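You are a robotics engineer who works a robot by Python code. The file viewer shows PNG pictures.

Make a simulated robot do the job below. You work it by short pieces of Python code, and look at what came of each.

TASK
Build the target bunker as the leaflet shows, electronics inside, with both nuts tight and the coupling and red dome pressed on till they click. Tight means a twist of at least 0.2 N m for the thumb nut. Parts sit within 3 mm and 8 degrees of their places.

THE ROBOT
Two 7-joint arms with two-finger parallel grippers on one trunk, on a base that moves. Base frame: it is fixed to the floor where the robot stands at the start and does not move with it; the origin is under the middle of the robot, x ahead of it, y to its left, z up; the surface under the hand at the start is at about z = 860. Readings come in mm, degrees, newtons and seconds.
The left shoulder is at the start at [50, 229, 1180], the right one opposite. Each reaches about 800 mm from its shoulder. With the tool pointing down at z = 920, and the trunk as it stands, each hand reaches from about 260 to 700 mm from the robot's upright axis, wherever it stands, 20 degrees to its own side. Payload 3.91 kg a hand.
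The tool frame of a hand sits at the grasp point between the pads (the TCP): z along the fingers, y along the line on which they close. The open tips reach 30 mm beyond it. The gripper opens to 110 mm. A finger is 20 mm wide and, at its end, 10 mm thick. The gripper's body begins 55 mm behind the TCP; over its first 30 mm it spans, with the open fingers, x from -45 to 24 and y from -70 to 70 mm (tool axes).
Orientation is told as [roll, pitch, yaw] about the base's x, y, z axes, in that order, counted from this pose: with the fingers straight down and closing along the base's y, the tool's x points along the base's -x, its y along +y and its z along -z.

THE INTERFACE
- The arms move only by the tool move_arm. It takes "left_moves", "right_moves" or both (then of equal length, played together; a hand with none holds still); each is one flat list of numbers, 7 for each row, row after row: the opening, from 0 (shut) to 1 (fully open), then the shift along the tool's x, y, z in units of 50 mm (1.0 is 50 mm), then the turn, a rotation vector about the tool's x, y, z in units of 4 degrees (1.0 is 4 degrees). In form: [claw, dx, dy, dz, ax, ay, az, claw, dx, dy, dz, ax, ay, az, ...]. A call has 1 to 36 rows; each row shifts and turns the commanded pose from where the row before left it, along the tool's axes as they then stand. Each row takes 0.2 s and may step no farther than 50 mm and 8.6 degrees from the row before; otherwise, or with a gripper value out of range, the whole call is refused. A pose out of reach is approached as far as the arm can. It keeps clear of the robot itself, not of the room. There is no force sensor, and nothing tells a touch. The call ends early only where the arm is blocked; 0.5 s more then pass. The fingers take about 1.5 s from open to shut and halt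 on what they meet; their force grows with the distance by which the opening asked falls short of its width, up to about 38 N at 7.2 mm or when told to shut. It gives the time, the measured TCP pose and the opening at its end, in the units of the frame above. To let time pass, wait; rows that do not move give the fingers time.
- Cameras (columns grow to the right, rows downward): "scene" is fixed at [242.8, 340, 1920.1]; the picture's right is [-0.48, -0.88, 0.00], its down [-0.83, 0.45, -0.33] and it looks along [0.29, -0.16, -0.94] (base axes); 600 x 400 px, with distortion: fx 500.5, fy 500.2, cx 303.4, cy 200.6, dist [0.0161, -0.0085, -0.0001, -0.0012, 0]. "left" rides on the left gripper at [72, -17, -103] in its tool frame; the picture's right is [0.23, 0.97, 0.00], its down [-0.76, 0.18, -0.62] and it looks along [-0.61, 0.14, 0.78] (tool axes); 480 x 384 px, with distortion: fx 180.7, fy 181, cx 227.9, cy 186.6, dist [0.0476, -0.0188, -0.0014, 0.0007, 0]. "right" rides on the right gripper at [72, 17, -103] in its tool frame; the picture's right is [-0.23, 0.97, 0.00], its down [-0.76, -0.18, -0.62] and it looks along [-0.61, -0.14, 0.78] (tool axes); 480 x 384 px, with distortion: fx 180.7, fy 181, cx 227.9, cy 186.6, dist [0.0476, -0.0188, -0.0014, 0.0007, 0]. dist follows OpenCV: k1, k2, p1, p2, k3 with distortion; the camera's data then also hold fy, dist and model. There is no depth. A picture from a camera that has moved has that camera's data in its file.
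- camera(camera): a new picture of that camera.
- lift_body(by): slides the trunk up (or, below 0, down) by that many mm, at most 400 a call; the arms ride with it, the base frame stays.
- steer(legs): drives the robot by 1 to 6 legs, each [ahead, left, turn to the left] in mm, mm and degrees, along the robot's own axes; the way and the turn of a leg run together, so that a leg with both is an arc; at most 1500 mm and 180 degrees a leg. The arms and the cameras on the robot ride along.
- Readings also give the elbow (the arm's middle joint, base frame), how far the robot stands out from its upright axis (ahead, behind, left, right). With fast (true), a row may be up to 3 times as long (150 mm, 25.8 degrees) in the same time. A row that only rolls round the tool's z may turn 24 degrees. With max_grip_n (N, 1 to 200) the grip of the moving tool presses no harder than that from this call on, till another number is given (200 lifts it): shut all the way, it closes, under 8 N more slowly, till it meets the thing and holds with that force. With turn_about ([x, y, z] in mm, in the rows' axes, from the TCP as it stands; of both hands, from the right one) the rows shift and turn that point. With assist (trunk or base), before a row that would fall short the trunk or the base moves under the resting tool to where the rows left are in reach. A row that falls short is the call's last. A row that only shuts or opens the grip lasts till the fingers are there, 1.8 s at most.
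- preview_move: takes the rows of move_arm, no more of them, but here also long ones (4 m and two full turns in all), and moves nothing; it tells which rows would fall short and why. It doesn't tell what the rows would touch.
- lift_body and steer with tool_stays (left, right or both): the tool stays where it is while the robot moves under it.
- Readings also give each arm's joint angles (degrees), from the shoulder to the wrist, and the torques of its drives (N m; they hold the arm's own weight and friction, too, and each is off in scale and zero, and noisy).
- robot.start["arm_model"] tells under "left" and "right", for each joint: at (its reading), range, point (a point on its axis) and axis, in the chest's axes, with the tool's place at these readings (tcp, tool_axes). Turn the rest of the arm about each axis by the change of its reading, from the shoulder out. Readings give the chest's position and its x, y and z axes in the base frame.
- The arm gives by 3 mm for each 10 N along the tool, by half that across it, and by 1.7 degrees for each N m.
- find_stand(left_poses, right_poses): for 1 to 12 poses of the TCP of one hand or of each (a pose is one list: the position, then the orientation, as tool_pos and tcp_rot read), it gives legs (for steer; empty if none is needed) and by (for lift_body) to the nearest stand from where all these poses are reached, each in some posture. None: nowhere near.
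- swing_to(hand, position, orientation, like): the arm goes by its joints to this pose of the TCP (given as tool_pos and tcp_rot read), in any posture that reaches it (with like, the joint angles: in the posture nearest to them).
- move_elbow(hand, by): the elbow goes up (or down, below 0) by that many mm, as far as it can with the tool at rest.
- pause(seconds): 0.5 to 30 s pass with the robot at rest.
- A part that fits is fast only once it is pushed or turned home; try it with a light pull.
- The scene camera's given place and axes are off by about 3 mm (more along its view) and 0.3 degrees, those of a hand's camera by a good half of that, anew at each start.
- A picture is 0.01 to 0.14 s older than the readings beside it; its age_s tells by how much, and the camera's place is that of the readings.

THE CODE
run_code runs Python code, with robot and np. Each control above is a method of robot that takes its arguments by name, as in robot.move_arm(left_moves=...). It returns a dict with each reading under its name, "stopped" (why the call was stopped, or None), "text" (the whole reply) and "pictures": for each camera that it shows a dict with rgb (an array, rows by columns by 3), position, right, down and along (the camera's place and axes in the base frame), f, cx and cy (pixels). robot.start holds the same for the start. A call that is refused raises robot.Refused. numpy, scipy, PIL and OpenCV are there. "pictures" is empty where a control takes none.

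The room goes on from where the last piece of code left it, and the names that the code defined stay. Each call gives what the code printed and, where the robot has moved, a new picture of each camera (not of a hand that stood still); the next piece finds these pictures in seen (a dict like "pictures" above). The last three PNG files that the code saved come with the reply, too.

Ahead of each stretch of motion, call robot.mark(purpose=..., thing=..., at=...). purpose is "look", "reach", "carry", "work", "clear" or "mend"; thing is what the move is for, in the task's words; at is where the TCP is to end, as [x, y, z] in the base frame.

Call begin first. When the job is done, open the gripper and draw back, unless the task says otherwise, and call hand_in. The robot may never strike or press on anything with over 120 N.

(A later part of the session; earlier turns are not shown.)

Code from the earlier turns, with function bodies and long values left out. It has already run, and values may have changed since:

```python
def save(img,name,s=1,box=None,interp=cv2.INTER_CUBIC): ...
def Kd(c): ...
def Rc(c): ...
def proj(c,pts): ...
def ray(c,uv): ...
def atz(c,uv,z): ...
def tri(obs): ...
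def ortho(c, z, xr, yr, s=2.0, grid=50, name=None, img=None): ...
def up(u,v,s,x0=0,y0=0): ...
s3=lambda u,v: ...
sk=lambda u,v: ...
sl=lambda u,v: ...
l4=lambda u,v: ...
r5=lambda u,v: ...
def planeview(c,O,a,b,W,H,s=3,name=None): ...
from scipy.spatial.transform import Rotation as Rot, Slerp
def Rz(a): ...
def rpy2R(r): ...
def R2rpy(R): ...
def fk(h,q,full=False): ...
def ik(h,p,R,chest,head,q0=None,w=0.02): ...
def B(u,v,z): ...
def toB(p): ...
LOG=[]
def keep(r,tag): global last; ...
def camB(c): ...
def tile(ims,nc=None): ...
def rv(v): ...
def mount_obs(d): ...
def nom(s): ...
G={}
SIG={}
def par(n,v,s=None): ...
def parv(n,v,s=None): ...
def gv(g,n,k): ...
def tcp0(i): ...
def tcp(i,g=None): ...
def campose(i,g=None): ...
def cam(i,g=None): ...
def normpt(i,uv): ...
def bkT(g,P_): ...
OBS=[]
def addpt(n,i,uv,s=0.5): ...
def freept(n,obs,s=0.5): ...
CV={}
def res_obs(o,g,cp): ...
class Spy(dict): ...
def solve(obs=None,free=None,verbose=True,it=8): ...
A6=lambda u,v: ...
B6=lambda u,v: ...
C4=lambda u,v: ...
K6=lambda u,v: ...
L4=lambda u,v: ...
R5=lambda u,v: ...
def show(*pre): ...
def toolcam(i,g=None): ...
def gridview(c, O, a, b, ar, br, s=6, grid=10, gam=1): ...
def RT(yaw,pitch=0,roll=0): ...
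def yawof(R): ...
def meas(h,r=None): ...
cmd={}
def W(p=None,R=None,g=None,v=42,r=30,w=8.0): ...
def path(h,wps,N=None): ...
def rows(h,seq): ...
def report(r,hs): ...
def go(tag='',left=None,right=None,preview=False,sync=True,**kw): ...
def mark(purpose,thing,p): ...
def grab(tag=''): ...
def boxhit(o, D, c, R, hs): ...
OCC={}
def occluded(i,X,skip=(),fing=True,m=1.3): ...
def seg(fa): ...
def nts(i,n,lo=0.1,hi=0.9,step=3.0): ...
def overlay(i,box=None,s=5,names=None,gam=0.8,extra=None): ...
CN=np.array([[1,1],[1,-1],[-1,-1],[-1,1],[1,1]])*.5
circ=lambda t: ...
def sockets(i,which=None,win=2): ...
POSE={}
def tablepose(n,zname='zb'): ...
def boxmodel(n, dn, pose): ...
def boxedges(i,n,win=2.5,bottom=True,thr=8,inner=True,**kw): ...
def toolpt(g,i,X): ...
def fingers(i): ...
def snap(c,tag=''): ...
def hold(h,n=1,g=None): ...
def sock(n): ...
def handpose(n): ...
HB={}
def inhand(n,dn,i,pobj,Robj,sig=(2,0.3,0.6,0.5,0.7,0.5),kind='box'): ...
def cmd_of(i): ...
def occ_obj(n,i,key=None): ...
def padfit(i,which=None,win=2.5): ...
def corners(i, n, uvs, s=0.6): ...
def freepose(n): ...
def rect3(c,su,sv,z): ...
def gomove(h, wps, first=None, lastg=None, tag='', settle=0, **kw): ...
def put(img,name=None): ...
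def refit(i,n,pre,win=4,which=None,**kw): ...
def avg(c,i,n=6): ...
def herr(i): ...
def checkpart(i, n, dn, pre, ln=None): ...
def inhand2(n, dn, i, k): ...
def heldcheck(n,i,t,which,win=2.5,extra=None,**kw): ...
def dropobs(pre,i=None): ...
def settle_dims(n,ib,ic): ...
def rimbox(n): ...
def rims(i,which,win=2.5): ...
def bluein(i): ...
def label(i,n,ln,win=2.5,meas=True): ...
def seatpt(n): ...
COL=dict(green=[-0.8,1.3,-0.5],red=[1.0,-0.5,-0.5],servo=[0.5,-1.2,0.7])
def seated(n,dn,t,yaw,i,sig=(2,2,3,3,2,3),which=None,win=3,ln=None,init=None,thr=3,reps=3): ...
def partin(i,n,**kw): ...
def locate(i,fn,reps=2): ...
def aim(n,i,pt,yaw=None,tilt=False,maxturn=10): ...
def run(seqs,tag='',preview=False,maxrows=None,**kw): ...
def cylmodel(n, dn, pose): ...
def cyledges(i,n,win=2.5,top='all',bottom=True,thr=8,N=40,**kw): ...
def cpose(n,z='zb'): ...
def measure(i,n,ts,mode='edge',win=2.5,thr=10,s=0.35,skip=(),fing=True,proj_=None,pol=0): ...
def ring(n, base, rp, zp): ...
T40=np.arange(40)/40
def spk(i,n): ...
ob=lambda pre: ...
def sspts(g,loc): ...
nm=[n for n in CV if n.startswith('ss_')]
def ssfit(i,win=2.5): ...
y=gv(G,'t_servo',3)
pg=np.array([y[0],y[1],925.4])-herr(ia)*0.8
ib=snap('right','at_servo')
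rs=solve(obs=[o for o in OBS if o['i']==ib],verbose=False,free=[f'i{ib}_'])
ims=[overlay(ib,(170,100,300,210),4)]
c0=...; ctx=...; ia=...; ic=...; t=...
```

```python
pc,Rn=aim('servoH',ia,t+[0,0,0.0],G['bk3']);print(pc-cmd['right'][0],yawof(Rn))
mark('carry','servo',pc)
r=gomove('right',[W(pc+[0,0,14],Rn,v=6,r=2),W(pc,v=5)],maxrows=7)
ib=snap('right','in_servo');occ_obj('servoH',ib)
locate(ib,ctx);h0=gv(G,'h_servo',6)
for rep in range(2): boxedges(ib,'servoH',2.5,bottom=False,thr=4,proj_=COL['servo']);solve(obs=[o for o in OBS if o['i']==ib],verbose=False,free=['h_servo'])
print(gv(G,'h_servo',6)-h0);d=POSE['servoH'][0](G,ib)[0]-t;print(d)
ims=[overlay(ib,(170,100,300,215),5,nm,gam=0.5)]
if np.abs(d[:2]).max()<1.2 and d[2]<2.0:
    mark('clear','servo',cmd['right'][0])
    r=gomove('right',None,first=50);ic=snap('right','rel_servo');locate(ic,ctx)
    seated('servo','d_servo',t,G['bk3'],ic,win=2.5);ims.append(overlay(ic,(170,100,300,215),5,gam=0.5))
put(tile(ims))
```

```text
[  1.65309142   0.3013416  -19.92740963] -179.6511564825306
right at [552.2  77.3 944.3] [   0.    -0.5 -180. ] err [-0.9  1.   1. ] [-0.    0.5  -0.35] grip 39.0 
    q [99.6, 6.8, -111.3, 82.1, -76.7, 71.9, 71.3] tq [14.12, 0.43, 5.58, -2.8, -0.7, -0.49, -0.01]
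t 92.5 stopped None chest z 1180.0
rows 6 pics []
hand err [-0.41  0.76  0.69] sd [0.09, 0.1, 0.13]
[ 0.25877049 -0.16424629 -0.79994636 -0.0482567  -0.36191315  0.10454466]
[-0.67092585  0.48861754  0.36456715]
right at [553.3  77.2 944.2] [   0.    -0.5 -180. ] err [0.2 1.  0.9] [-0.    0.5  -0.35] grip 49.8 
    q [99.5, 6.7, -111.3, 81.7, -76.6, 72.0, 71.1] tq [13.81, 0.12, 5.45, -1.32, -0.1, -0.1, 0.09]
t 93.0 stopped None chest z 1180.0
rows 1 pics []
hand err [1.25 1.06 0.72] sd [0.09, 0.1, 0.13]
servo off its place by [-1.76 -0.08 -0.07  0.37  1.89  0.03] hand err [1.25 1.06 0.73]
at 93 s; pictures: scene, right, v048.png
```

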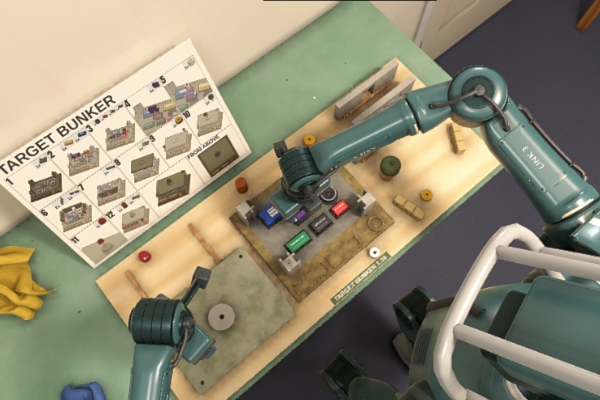

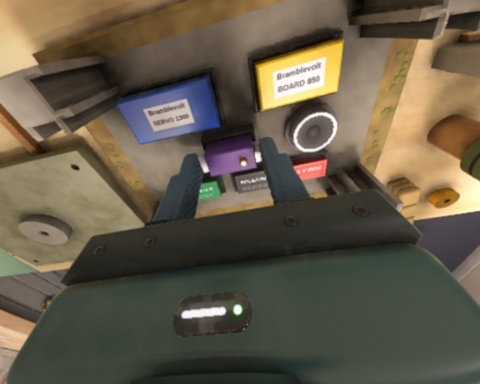

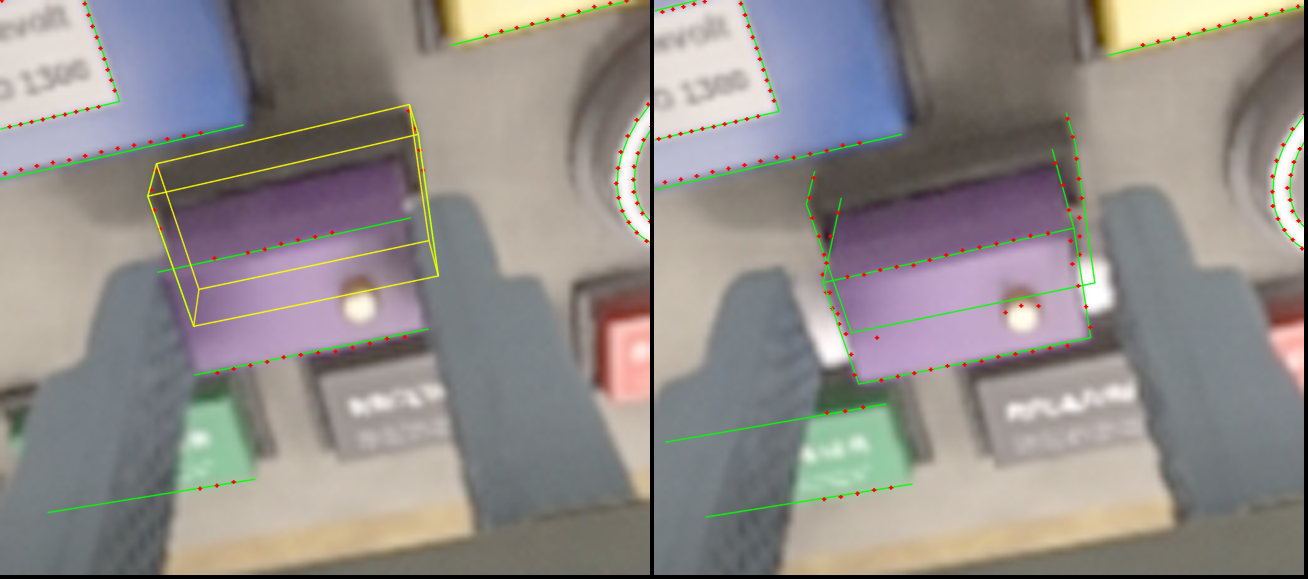

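```python
IS=ic;dropobs('ss_',ic);dropobs('ss_',ib)
for k,(m,s_) in enumerate(zip([*t,0,0,-0.25],[0.7,0.7,0.5,0.4,0.4,1])): SIG[f'z_servo_{IS}_{k}']=(m,s_)
locate(ic,lambda i:(partin(i,'blue'),partin(i,'green'),partin(i,'yellow'),spk(i,'spkI')))
solve(obs=[o for o in OBS if o['i']==ic],verbose=False,free=[f'z_servo_{IS}_']);show(f'z_servo_{IS}_')
boxmodel('servoI','d_servo',freepose(f'z_servo_{IS}_'))
print('shaft top',[atz(cam(ic),up(1022-654,316,5,170,100),z).round(2) for z in (922,923,924)])
parv('d_coup',[11,16],[2,5]);parv('t_coup',[390.6,12.5]);cylmodel('coupT','d_coup',cpose('t_coup'))
put(tile([overlay(1,(345,25,390,70),8,['coupT_t','coupT_b']),overlay(34,(115,175,170,225),7,['coupT_t','coupT_b']),overlay(41,(340,20,410,80),6,['coupT_t','coupT_b']),overlay(35,(110,180,165,230),7,['coupT_t','coupT_b'])]))
# walls
parv('d_side',[14,122,60],[1,3,3]);parv('d_long',[14,184,60],[1,3,3])
for n,c,dn in (('sL',(574,-153),'d_side'),('sR',(574,-289),'d_side'),('fr',(631,-230),'d_long'),('re',(688,-230),'d_long')):
    parv('t_'+n,[*c,-0.25],[5,5,1]);boxmodel(n+'T',dn,tablepose('t_'+n))
nw=[n for n in CV if n[:3] in('sLT','sRT','frT','reT') and n[4] in 'tv']
put(tile([overlay(0,(325,50,450,175),6,nw),overlay(46,(30,0,480,170),2,nw),overlay(51,(0,0,280,200),3,nw),overlay(7,(280,0,480,220),3,nw)],2))
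print(LOG[51]['tag'])
```

```text
hand err [1.24 1.1  0.74] sd [0.09, 0.09, 0.13]
z_servo_56_ [550.71, 76.52, 883.85, 0.0, 0.23, 0.08] +- [0.29, 0.18, 0.36, 0.34, 0.35, 0.52]
shaft top [array([549.95,  66.52, 922.  ]), array([550.58,  66.48, 923.  ]), array([551.2 ,  66.45, 924.  ])]
pre_servo
at 93 s; pictures: v049.png, v050.png
```

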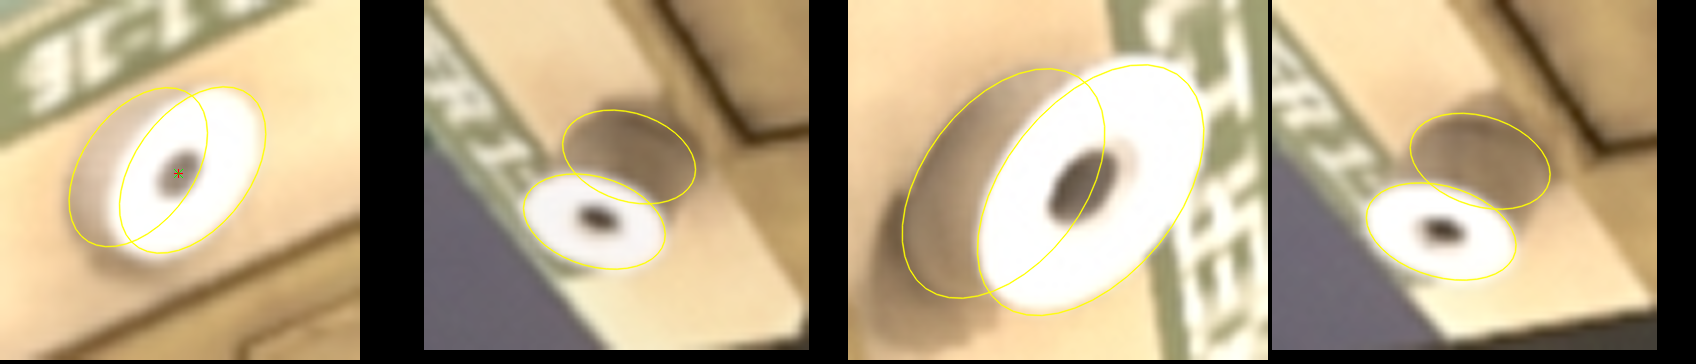

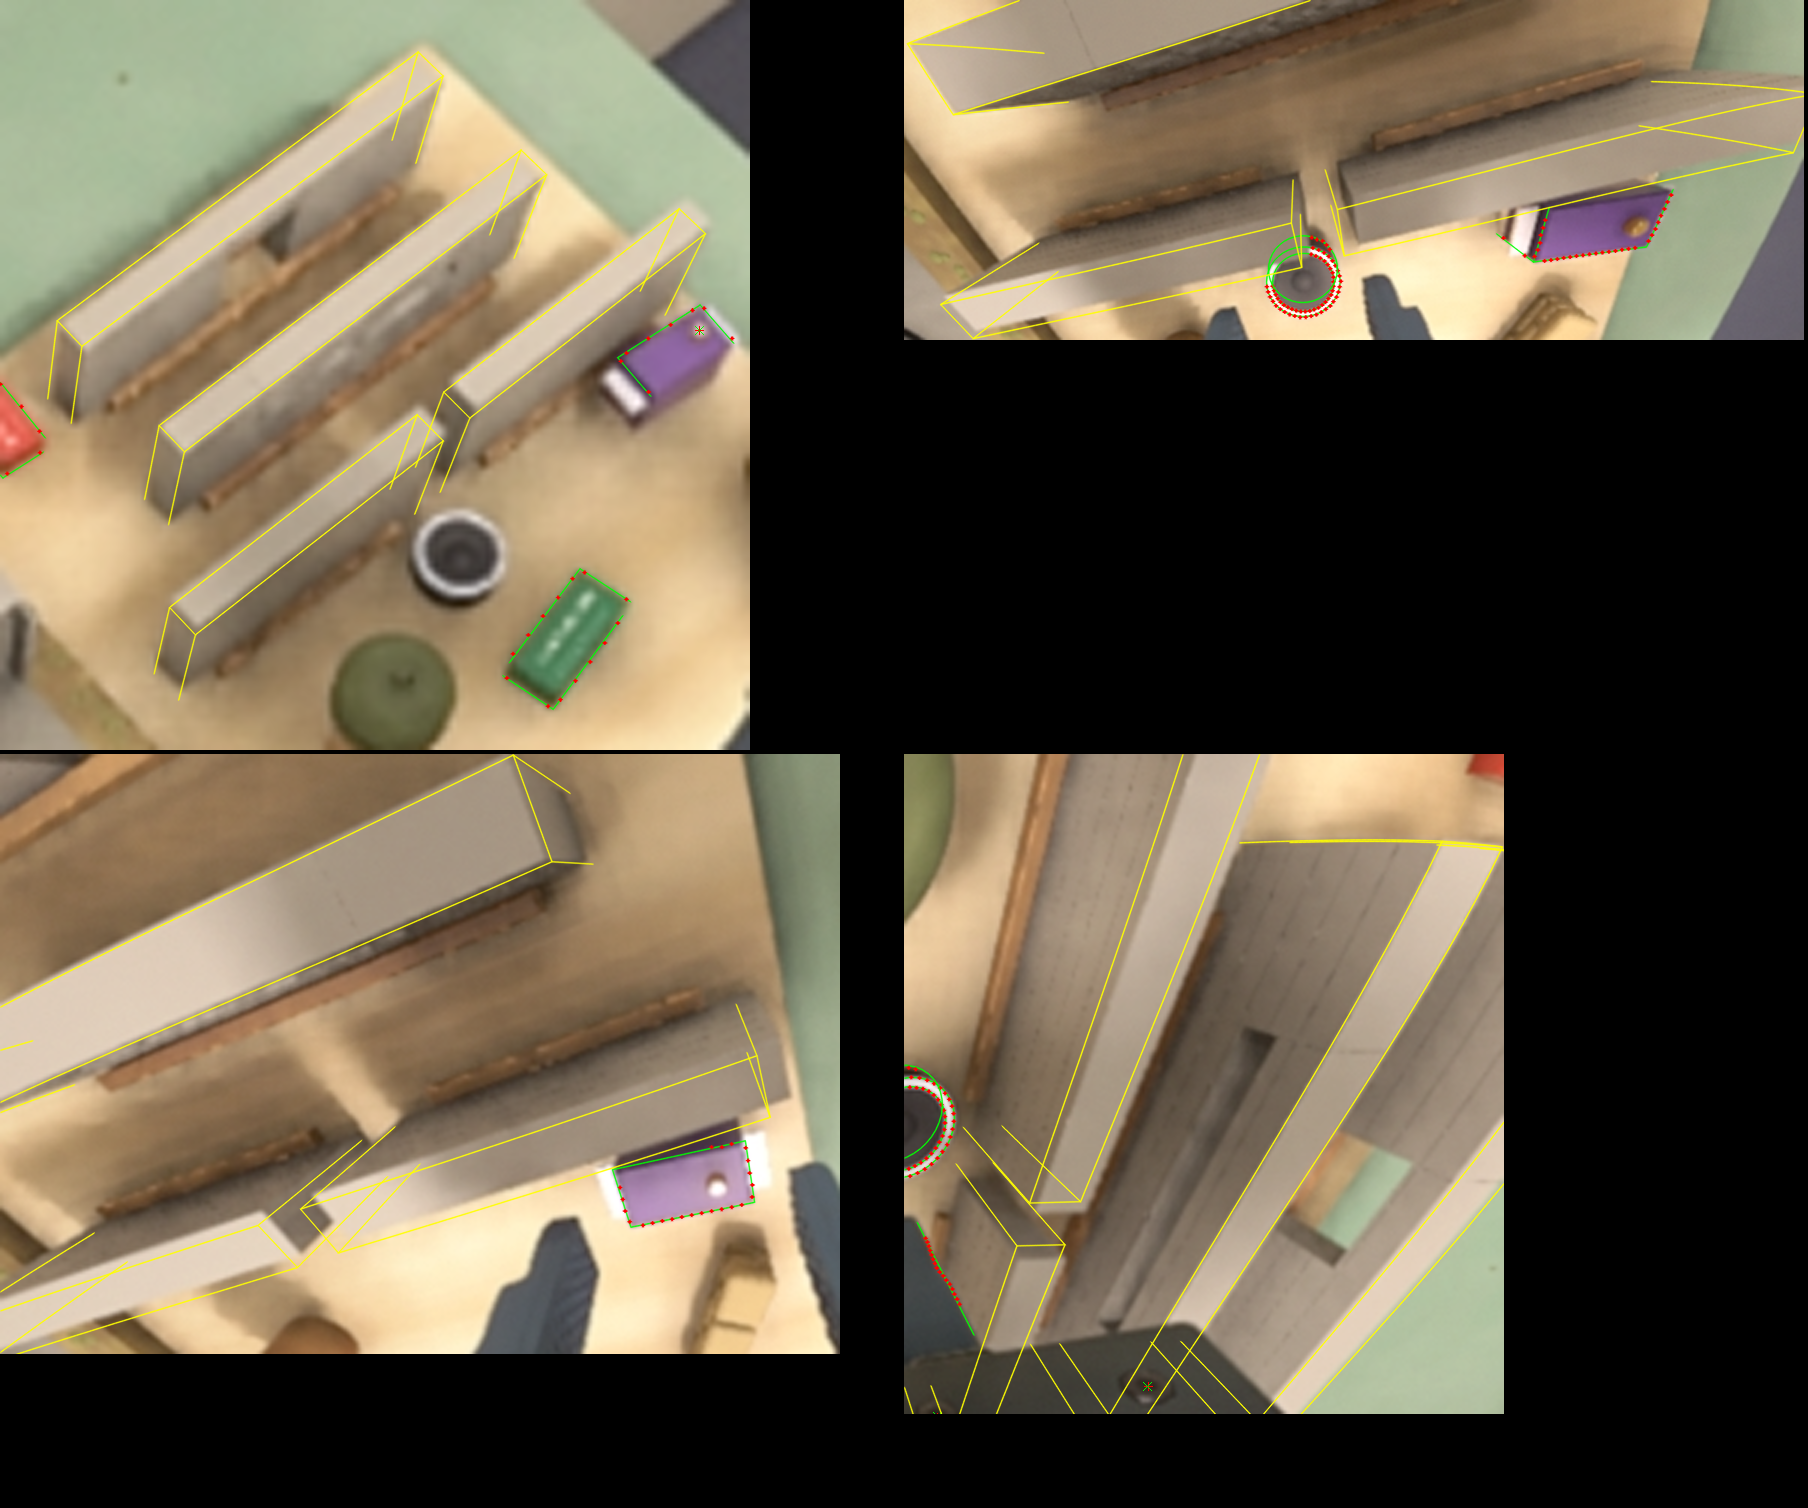

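```python
for k in ('wsideL','wsideR','wfront','wrear'): OCC.pop(k)
G['t_sL0']=G['t_sR0']=576.7;G['t_sL1']=-154.5;G['t_sR1']=-293;G['t_fr1']=G['t_re1']=-230.5
def wallocc(names=('sL','sR','fr','re')):
    for n in names:
        pose,dn=POSE[n+'T'];p,R=pose(G,0);d=gv(G,dn,3);OCC[n+'T']=(p+[0,0,d[2]/2],G[f't_{n}2'],d/2-1,0,1e9)
for rep in range(3):
    wallocc()
    for i in (0,7,25,37,46,51):
        for n in ('sL','sR','fr','re'): boxedges(i,n+'T',3 if rep==0 else 2,bottom=False,thr=6)
    for i in (1,34,35,41): cyledges(i,'coupT',2,bottom=False,pol=-1)
    solve(obs=ob(('sLT','sRT','frT','reT','coupT')),verbose=False,free=['t_sL','t_sR','t_fr','t_re','d_side','d_long','t_coup','d_coup'])
show('t_sL','t_sR','t_fr','t_re','d_side','d_long','t_coup','d_coup')
y=gv(G,'t_coup',2);w=gv(G,'t_sR',3);c0=cmd['right'][0]
mark('reach','coupling (the right hand waits over a side wall)',[y[0],y[1],903])
mv=dict(left=[W([400,150,1040],90,60,r=60),W([y[0],y[1],1010],85,42,r=50),W([y[0],y[1],940],v=30)],
        right=[W(c0+[0,0,85],-178,r=40),W([w[0],w[1],1025],-100,40,r=40),W([w[0],w[1],985],-90.25,v=30)])
print(cmd['left'][0],yawof(cmd['left'][1]))
r=go('pre_coup',maxrows=20,**mv)
ia=snap('left','pre_coup');iw=snap('right','pre_sR')
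for rep in range(2):
    cyledges(ia,'coupT',3,bottom=False,pol=-1);boxedges(iw,'sRT',3,bottom=False,thr=6);boxedges(iw,'frT',3,bottom=False,thr=6);boxedges(iw,'sLT',3,bottom=False,thr=6)
    solve(obs=ob(('sLT','sRT','frT','reT','coupT')),verbose=False,free=['t_sR','t_coup','d_coup',f'i{ia}_',f'i{iw}_'])
show('t_coup','d_coup','t_sR');print(herr(ia),herr(iw),ia,iw)
put(tile([overlay(ia,(180,90,290,180),6,['coupT_b']),overlay(iw,(130,0,400,215),3)]))
```

```text
t_sL [576.67, -155.88, 0.22] +- [0.04, 0.07, 0.06]
t_sR [576.29, -294.31, -0.21] +- [0.04, 0.06, 0.06]
t_fr [631.4, -229.47, -0.19] +- [0.04, 0.06, 0.05]
t_re [695.66, -113.12, -94.78, 686.67, -229.49, 0.27] +- [0.28, 0.23, 0.43, 0.16, 0.2, 0.15]
d_side [14.02, 122.89, 59.84] +- [0.06, 0.09, 0.06]
d_long [14.19, 182.94, 59.78] +- [0.09, 0.1, 0.1]
t_coup [390.17, 11.91] +- [0.14, 0.13]
d_coup [11.13, 15.62] +- [0.08, 0.2]
[ 480.  390. 1030.] 100.00000000000001
left at [388.5  11.7 938.7] [ 0.1  0.1 84.8] err [-1.7 -0.2 -1.3] [-0.09  0.11 -0.2 ] grip 42.2 
    q [90.9, 6.2, -100.3, 111.2, -92.8, 80.1, 9.9] tq [11.95, -0.21, 6.45, 0.89, -0.01, -0.04, 0.0]
right at [ 575.3 -293.8  985.1] [ -0.4   0.  -90.5] err [-1.   0.5  0.1] [ 0.    0.4  -0.25] grip 39.8 
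    q [103.0, 59.3, -109.0, 91.1, -83.3, 82.5, -59.2] tq [11.57, -2.78, 6.23, -0.84, -0.03, 0.02, 0.12]
t 96.6 stopped None chest z 1179.4
rows 15 pics []
t_coup [390.16, 11.91] +- [0.14, 0.13]
d_coup [11.13, 15.61] +- [0.08, 0.2]
t_sR [576.27, -294.31, -0.23] +- [0.04, 0.06, 0.05]
[-1.38904551 -0.69002596 -1.35908733] [-0.53364076  0.43816195 -0.36271758] 57 58
at 97 s; pictures: scene, right, left, v051.png
```

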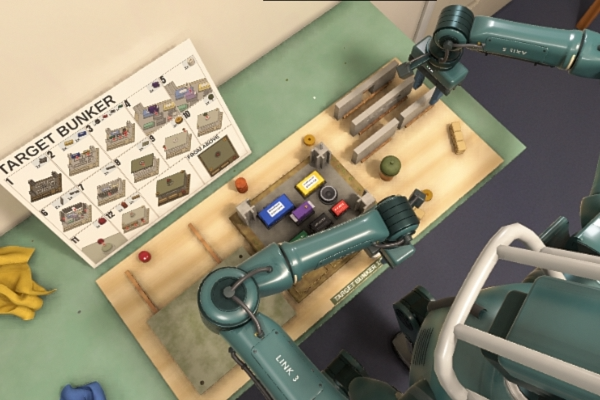

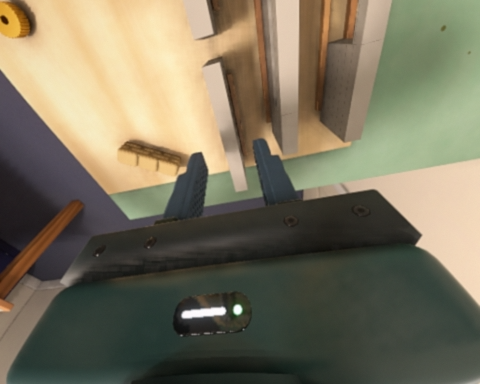

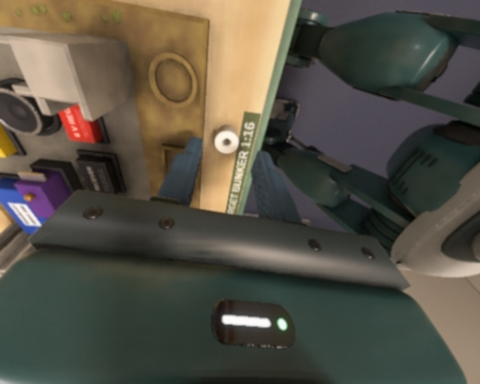

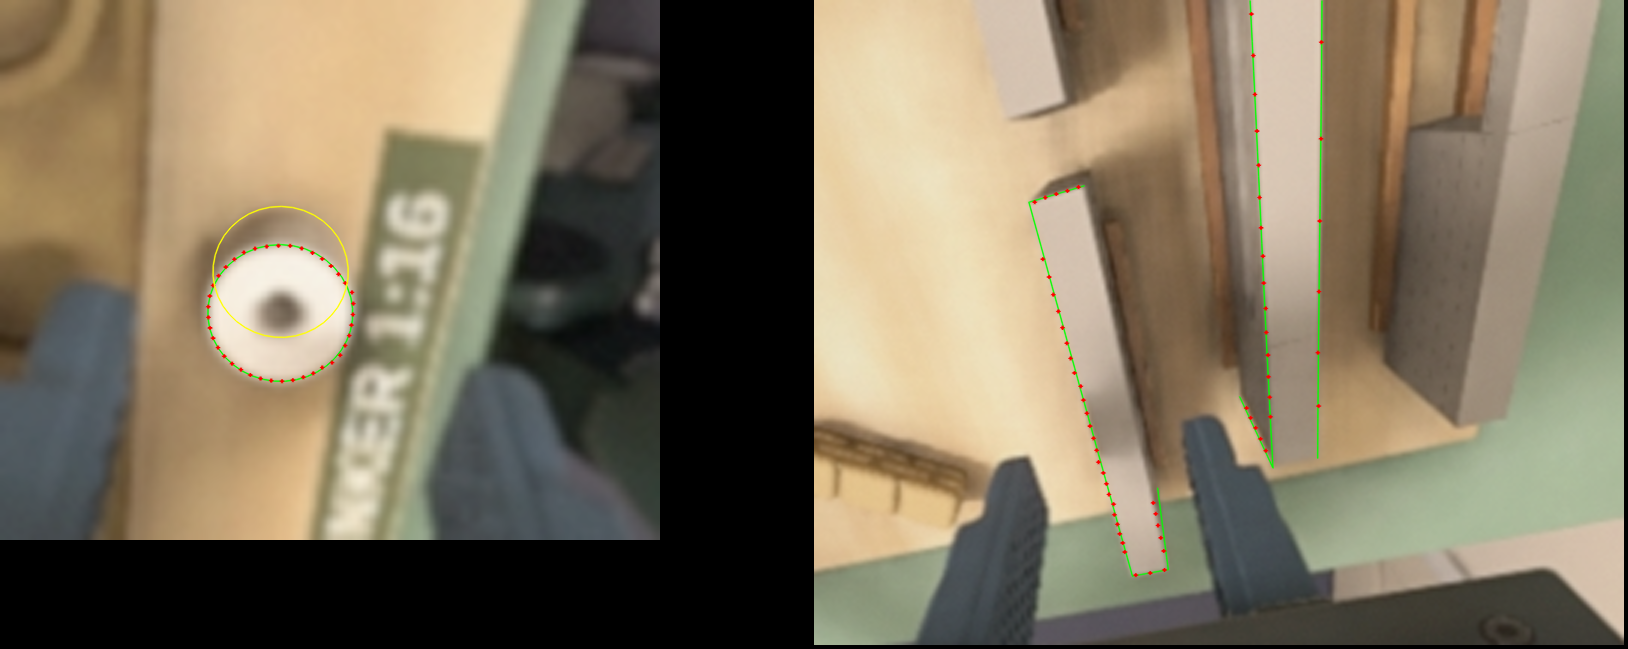

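```python
y=gv(G,'t_coup',2);pg=np.array([y[0],y[1],867.3+30+3.5])-herr(ia)*0.7
mark('reach','coupling',pg)
r=gomove('left',[W(pg+[0,0,20],18,36,v=20,r=6,w=8.5),W(pg,12,v=15)],maxrows=14)
ib=snap('left','at_coup');cyledges(ib,'coupT',3.5,bottom=False,pol=-1);rs=solve(obs=[o for o in OBS if o['i']==ib],verbose=False,free=[f'i{ib}_'])
print(herr(ib),[len(x) for x in rs],np.median(abs(np.concatenate(rs))));ims=[overlay(ib,(170,100,300,210),4)]
p,R=tcp(ib);e=R.T@(np.r_[y,G['zb']]-p);print(e)
if sum(len(x) for x in rs)>20 and abs(e[0])<2:
    r=gomove('left',None,first=0,max_grip_n=200);ic=snap('left','grip_coup')
    HB['h_coup']=np.diag([-1.,1,-1]);parv('h_coup',[e[0],0,e[2],0,0,0],[1.5,0.5,0.5,1,1.5,0.1]);cylmodel('coupH','d_coup',handpose('h_coup'))
    for rep in range(2): cyledges(ic,'coupH',2.5,bottom=False,pol=-1);solve(obs=[o for o in OBS if o['i']==ic],verbose=False,free=['h_coup'])
    show('h_coup');ims.append(overlay(ic,(170,100,300,210),4))
put(tile(ims))
```

```text
left at [390.2  11.1 901. ] [ 0.1  0.1 11.8] err [-1.  -1.3 -0.8] [ 0.08  0.12 -0.2 ] grip 36.2 
    q [88.5, 5.2, -105.7, 109.4, -96.7, 75.6, -63.0] tq [10.75, -1.06, 6.32, 0.76, -0.01, 0.0, 0.08]
t 99.4 stopped None chest z 1183.1
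rows 11 pics []
[-1.7669861  -0.20996924 -0.43305614] [40] 0.11202896043197894
[-0.79241183 -0.50531044 34.09074149]
left at [390.1  11.1 901. ] [ 0.1  0.1 11.8] err [-1.1 -1.3 -0.8] [ 0.08  0.12 -0.2 ] grip 20.7 
    q [88.5, 5.2, -105.7, 109.4, -96.7, 75.6, -62.9] tq [11.41, -0.71, 6.24, 1.08, 0.04, 0.01, 0.04]
t 100.2 stopped None chest z 1183.1
rows 1 pics []
h_coup [-0.92, -0.0, 34.07, 0.04, -0.17, -0.0] +- [0.46, 0.32, 0.47, 0.88, 1.11, 0.1]
at 100 s; pictures: scene, left, v052.png
```

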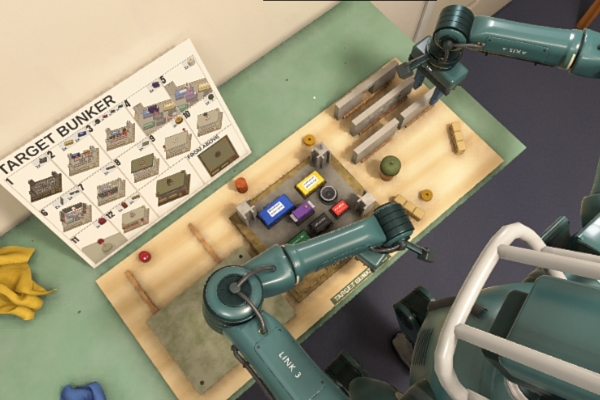

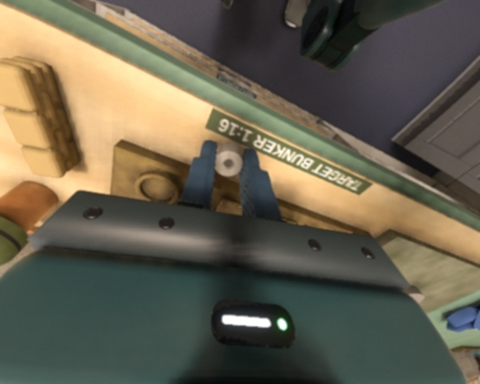

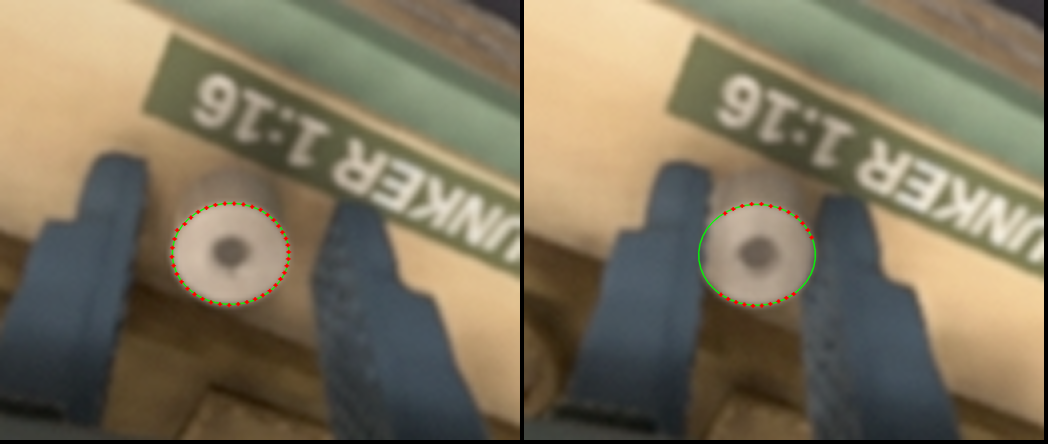

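```python
SH=np.array([550.65,66.5,923.0]);c0=cmd['left'][0]
mark('carry','coupling',[SH[0],SH[1],952])
r=go('over_coup',left=[W(c0+[0,0,95],r=60),W([SH[0]-20,SH[1]-7,998],r=20),W([SH[0]+0.2,SH[1]+1,981.5],v=20)],maxrows=12)
ia=snap('left','over_coup');OCC['servo_in']=(seatpt('servo')+[0,0,17],0,(10,20,17),IS,1e9)
p_,_=POSE['coupH'][0](G,ia);OCC['coupH']=(p_+[0,0,8],12,(10,10,8),ia,ia)
ctx=lambda i:([partin(i,n) for n in ('blue','green','yellow','black','red','servo')],spk(i,'spkI'))
locate(ia,ctx)
for rep in range(2): cyledges(ia,'coupH',2.5,bottom=False,pol=-1);solve(obs=[o for o in OBS if o['i']==ia],verbose=False,free=['h_coup'])
show('h_coup');print(POSE['coupH'][0](G,ia)[0]-SH)
cs=lambda c,r_,z:circ(np.linspace(0,1,30))*r_+[c[0],c[1],z]
put(overlay(ia,(130,60,340,200),7,['coupH_b'],extra=[cs(SH,3,923),cs(SH,3,917.8)]))
```

```text
left at [549.1  64.8 982.4] [ 0.1  0.1 11.9] err [-1.8 -2.7  0.9] [ 0.08  0.12 -0.1 ] grip 20.7 
    q [93.9, 14.2, -96.9, 87.5, -85.8, 84.4, -95.3] tq [14.44, -0.85, 6.48, 0.12, 0.03, 0.02, 0.03]
t 102.8 stopped None chest z 1183.1
rows 8 pics []
hand err [-2.2  -1.85  1.27] sd [0.14, 0.14, 0.19]
h_coup [-0.85, 0.01, 34.04, 0.18, -0.47, -0.0] +- [0.45, 0.32, 0.47, 0.87, 1.17, 0.1]
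[-1.26480174 -0.61778023 25.72556887]
at 103 s; pictures: scene, left, v053.png
```

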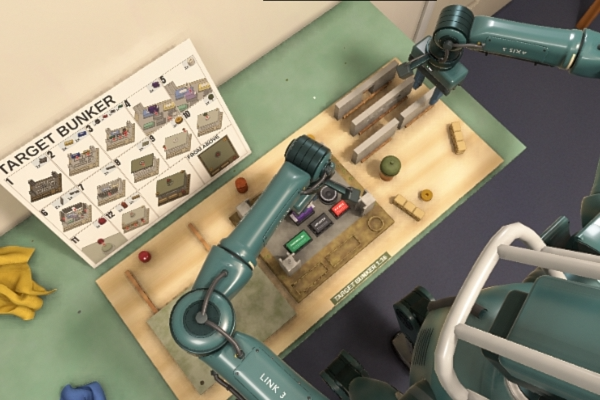

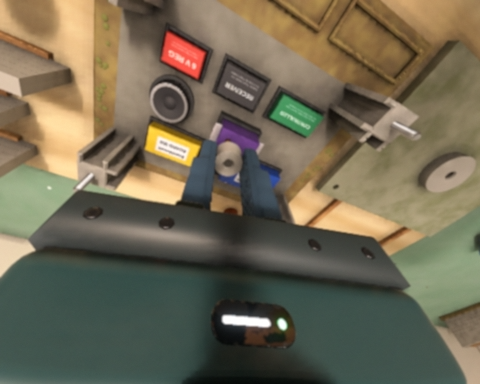

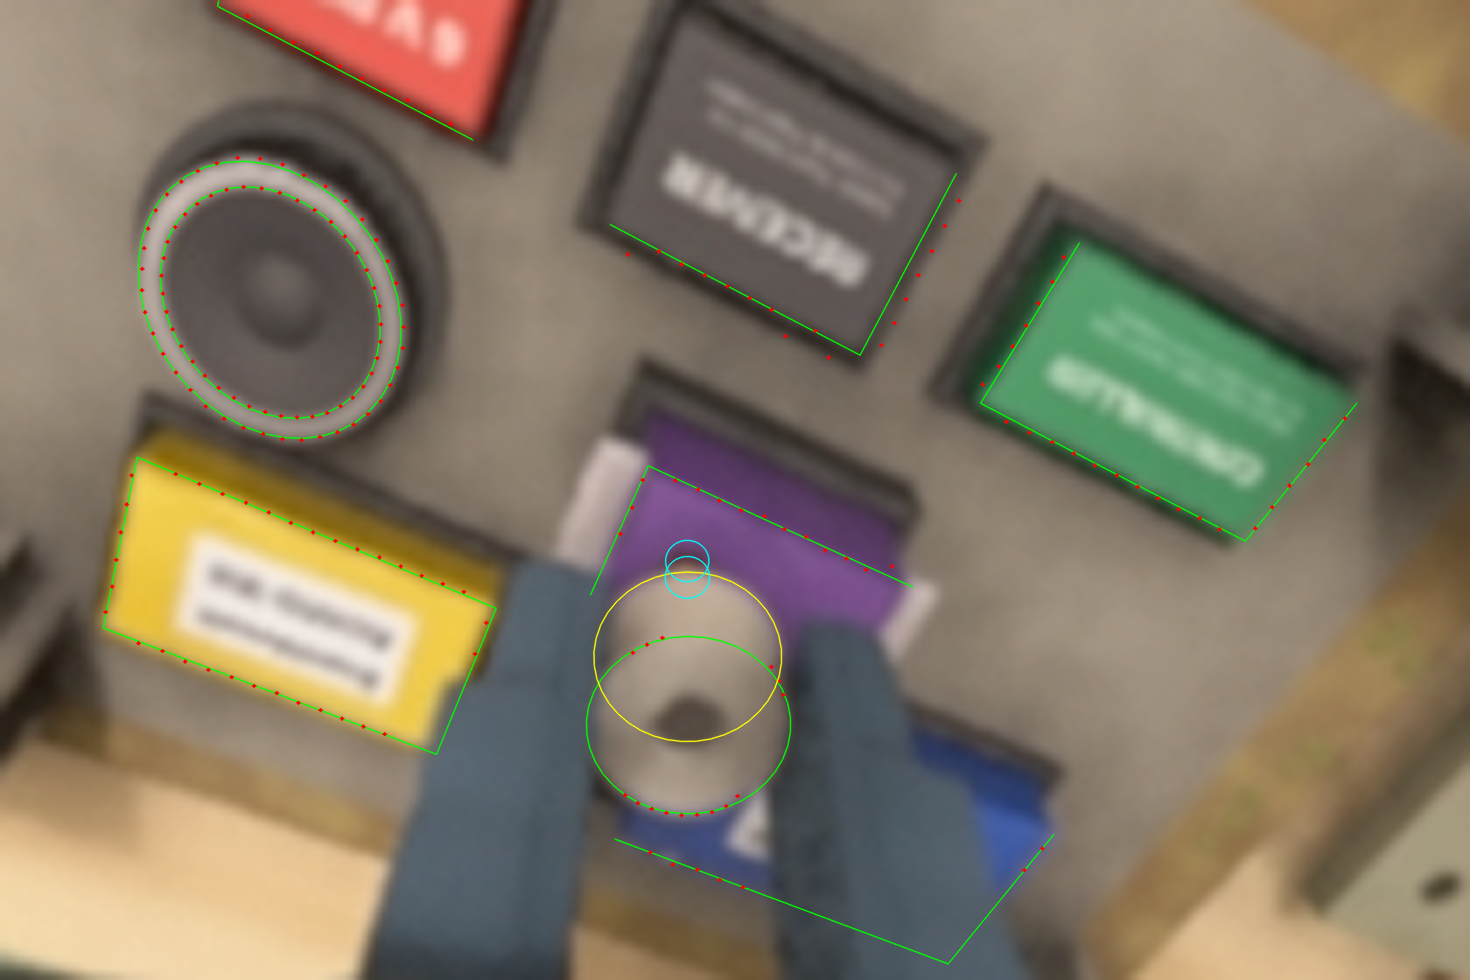

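```python
pc,Rn=aim('coupH',ia,SH+[0,0,2.2]);print(pc-cmd['left'][0])
mark('carry','coupling',pc)
r=gomove('left',[W(pc+[0,0,10],Rn,v=9,r=3),W(pc,v=6)],maxrows=7)
ib=snap('left','near_shaft');p_,_=POSE['coupH'][0](G,ib);OCC['coupH']=(p_+[0,0,8],12,(10,10,8),ib,ib)
ctx=lambda i:([partin(i,n) for n in ('blue','green','yellow','red','servo')],spk(i,'spkI'))
locate(ib,ctx);print(POSE['coupH'][0](G,ib)[0]-SH)
put(overlay(ib,(170,100,300,200),6,['coupH_b','coupH_t'],extra=[cs(SH,3,923)]))
```

```text
[  1.26480174   0.61778023 -23.52556887]
left at [549.9  65.1 959.1] [ 0.1  0.1 11.8] err [-2.2 -3.1  1.1] [ 0.08  0.12 -0.2 ] grip 20.7 
    q [93.6, 13.8, -100.1, 87.0, -85.9, 81.1, -95.6] tq [14.45, -0.24, 6.61, 0.02, -0.02, -0.05, 0.08]
t 104.3 stopped None chest z 1178.5
rows 5 pics []
hand err [-2.61 -1.81  1.58] sd [0.13, 0.12, 0.16]
[-0.40720771  0.01044561  2.50508364]
at 104 s; pictures: scene, left, v054.png
```

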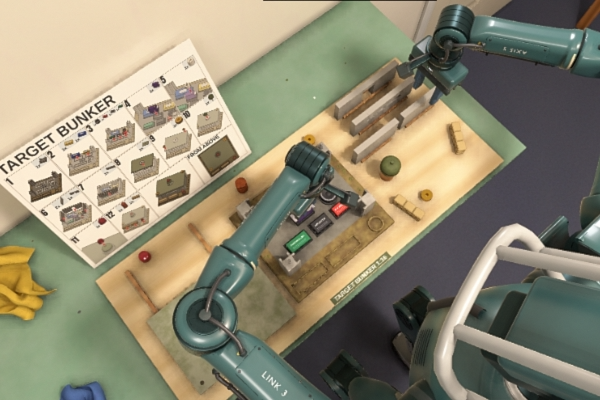

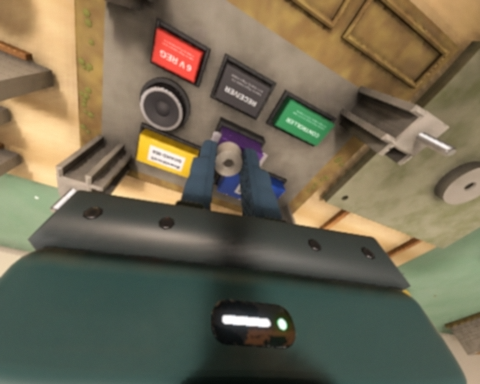

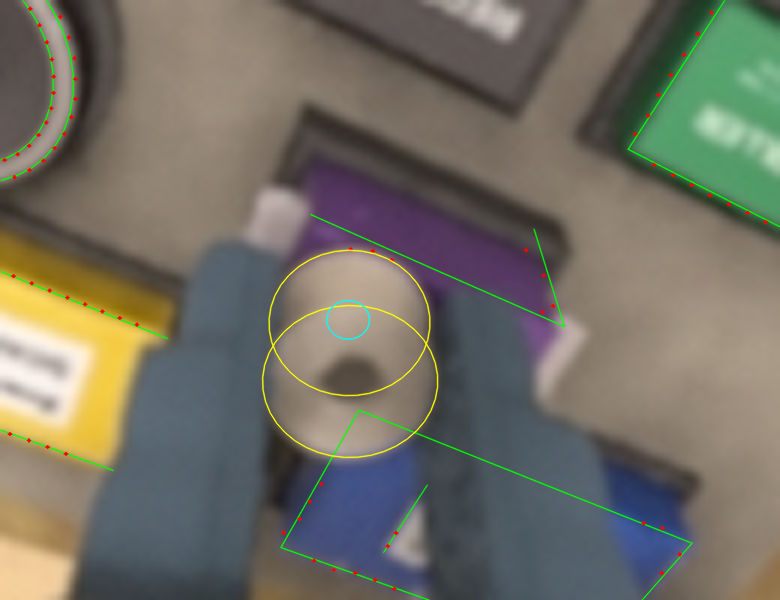

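```python
def jac(h,q):
    P_,Rt,pts=fk(h,q,True);J=np.zeros((6,7))
    for k in range(7):
        dq=np.array(q,float);dq[k]+=0.01;a,b=fk(h,dq);J[:3,k]=(a-P_)/np.radians(0.01)/1000;J[3:,k]=Rot.from_matrix(b@Rt.T).as_rotvec()/np.radians(0.01)
    return J
def wrench(h,r0,r1):
    # rough force of the hand on the world, from the change of the drive torques (board axes)
    J=jac(h,r1[h+'_joint angles']);dt=np.array(r1[h+'_joint torques'])-np.array(r0[h+'_joint torques']);w=np.array([1,1,1,1,3,3,3.])
    return np.linalg.lstsq(J[:3].T*w[:,None],dt*w,rcond=None)[0].round(1)
rfree=last;e0=herr(ib)
pc=cmd['left'][0]+[0.5,0,-9.7];mark('work','coupling',pc)
r=gomove('left',[W(pc,v=3)],maxrows=7,settle=1)
def coupstate(tag):
    i=snap('left',tag);p_,_=POSE['coupH'][0](G,i);OCC['coupH']=(p_+[0,0,8],12,(10,10,8),i,i)
    locate(i,lambda i:([partin(i,n) for n in ('green','yellow','red')],spk(i,'spkI')))
    h0=gv(G,'h_coup',6);cyledges(i,'coupH',2.5,bottom=False,pol=-1);measure(i,'coupH_b',T40,'edge',2.5,8,pol=-1,skip=('coupH','servo_in')) 
    o=[x for x in OBS if x['i']==i and x['n'].startswith('coupH')];rs=[res_obs(x,G,campose(i))*x['s'] for x in o]
    print('coupling - shaft top',(POSE['coupH'][0](G,i)[0]-SH).round(2),'give',(herr(i)-e0).round(2),'F',wrench('left',rfree,last),'edge res',[np.median(x).round(2) for x in rs]);return i
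ic=coupstate('on_shaft')
put(overlay(ic,(170,100,300,200),6,['coupH_b','coupH_t']+[f'servoI_t{k}' for k in range(4)]))
```

```text
left at [550.2  66.5 954. ] [ 0.1  0.  11.9] err [-2.4 -1.6  5.7] [ 0.1   0.02 -0.1 ] grip 20.7 
    q [93.0, 13.7, -100.3, 86.7, -86.4, 80.7, -95.8] tq [10.16, -0.92, 3.66, 0.03, -0.14, -0.32, 0.06]
t 105.5 stopped None chest z 1179.1
rows 6 pics []
hand err [-2.14 -1.51  6.11] sd [0.13, 0.12, 0.16]
coupling - shaft top [ 0.61  0.31 -2.66] give [0.46 0.3  4.54] F [  0.9  -1.4 -10.8] edge res [np.float64(-0.07), np.float64(0.09)]
at 106 s; pictures: scene, left, v055.png
```

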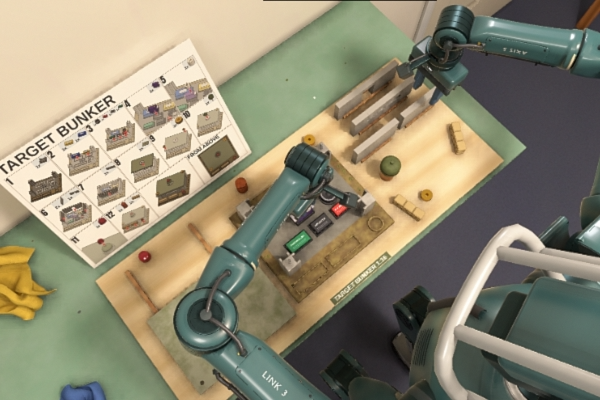

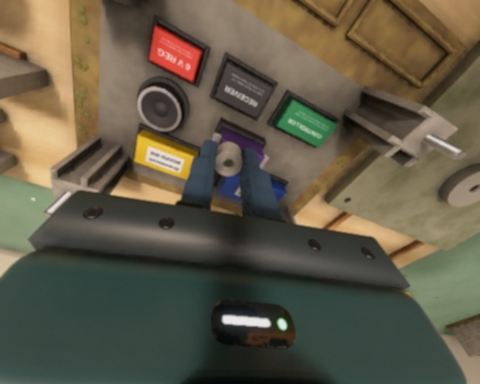

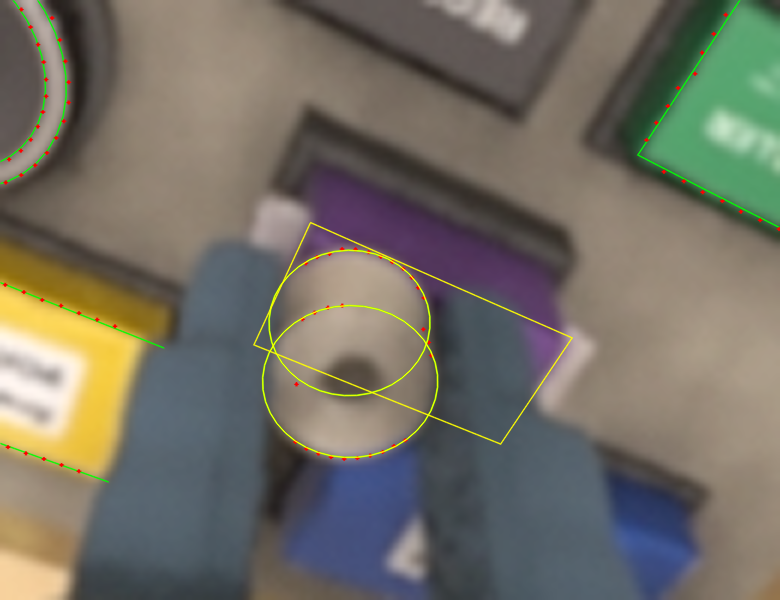

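```python
pc=cmd['left'][0]+[0,0,-6.5];mark('work','coupling',pc)
r=gomove('left',[W(pc,v=2.5)],maxrows=7,settle=1)
ic=coupstate('press')
put(overlay(ic,(170,100,300,200),6,['coupH_b','coupH_t']+[f'servoI_t{k}' for k in range(4)]))
```

```text
left at [550.2  66.2 953.8] [-0.  -0.1 11.9] err [-2.4 -1.9 12. ] [ 0.02 -0.1  -0.1 ] grip 20.7 
    q [92.9, 13.6, -100.3, 86.5, -86.5, 80.7, -95.8] tq [5.66, -1.72, 0.32, -0.16, -0.2, -0.65, 0.04]
t 106.6 stopped None chest z 1178.0
rows 5 pics []
hand err [-2.06 -1.81 12.48] sd [0.13, 0.12, 0.16]
coupling - shaft top [ 0.77 -0.01 -2.79] give [ 0.54 -0.   10.91] F [  1.9  -3.  -22.4] edge res [np.float64(-0.16), np.float64(0.09)]
at 107 s; pictures: scene, v056.png
```

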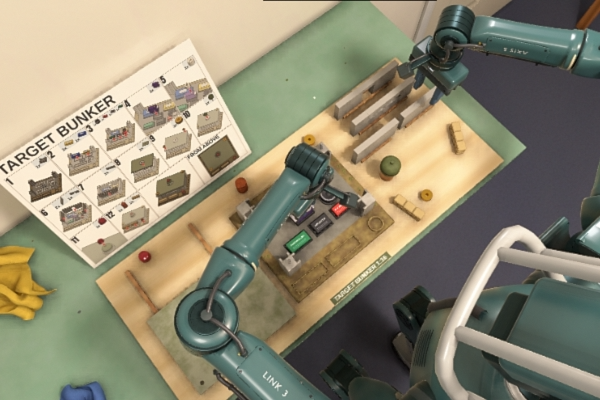

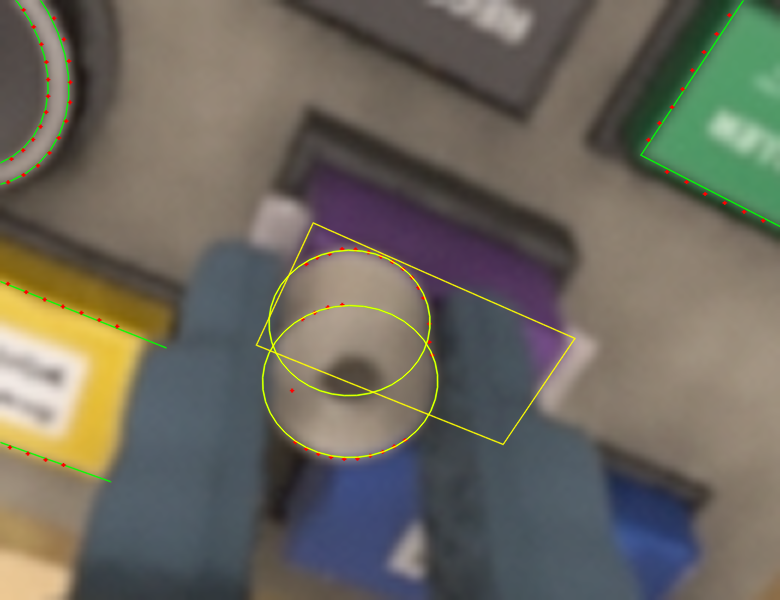

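```python
ip=ic;pc=cmd['left'][0]+[0,0,10.9+4.5];mark('work','coupling',pc)
r=gomove('left',[W(pc,v=6)],maxrows=7,settle=1)
ic=coupstate('pull')
put(tile([overlay(i,(180,110,290,200),7,[f'servoI_t{k}' for k in range(4)],gam=0.6) for i in (ip,ic)]))
```

```text
left at [550.7  67.1 957.6] [-0.   0.2 11.8] err [-1.9 -1.1  0.4] [-0.04  0.2  -0.2 ] grip 20.7 
    q [93.4, 13.9, -99.9, 86.7, -85.9, 81.2, -96.0] tq [15.2, -0.49, 6.48, -0.23, -0.24, 0.06, 0.06]
t 107.9 stopped None chest z 1178.5
rows 5 pics []
hand err [-1.66 -1.33  1.35] sd [0.14, 0.13, 0.17]
coupling - shaft top [0.99 0.45 1.48] give [ 0.95  0.48 -0.22] F [0.7 0.4 0.8] edge res [np.float64(-0.11), np.float64(0.1)]
at 108 s; pictures: scene, left, v057.png
```

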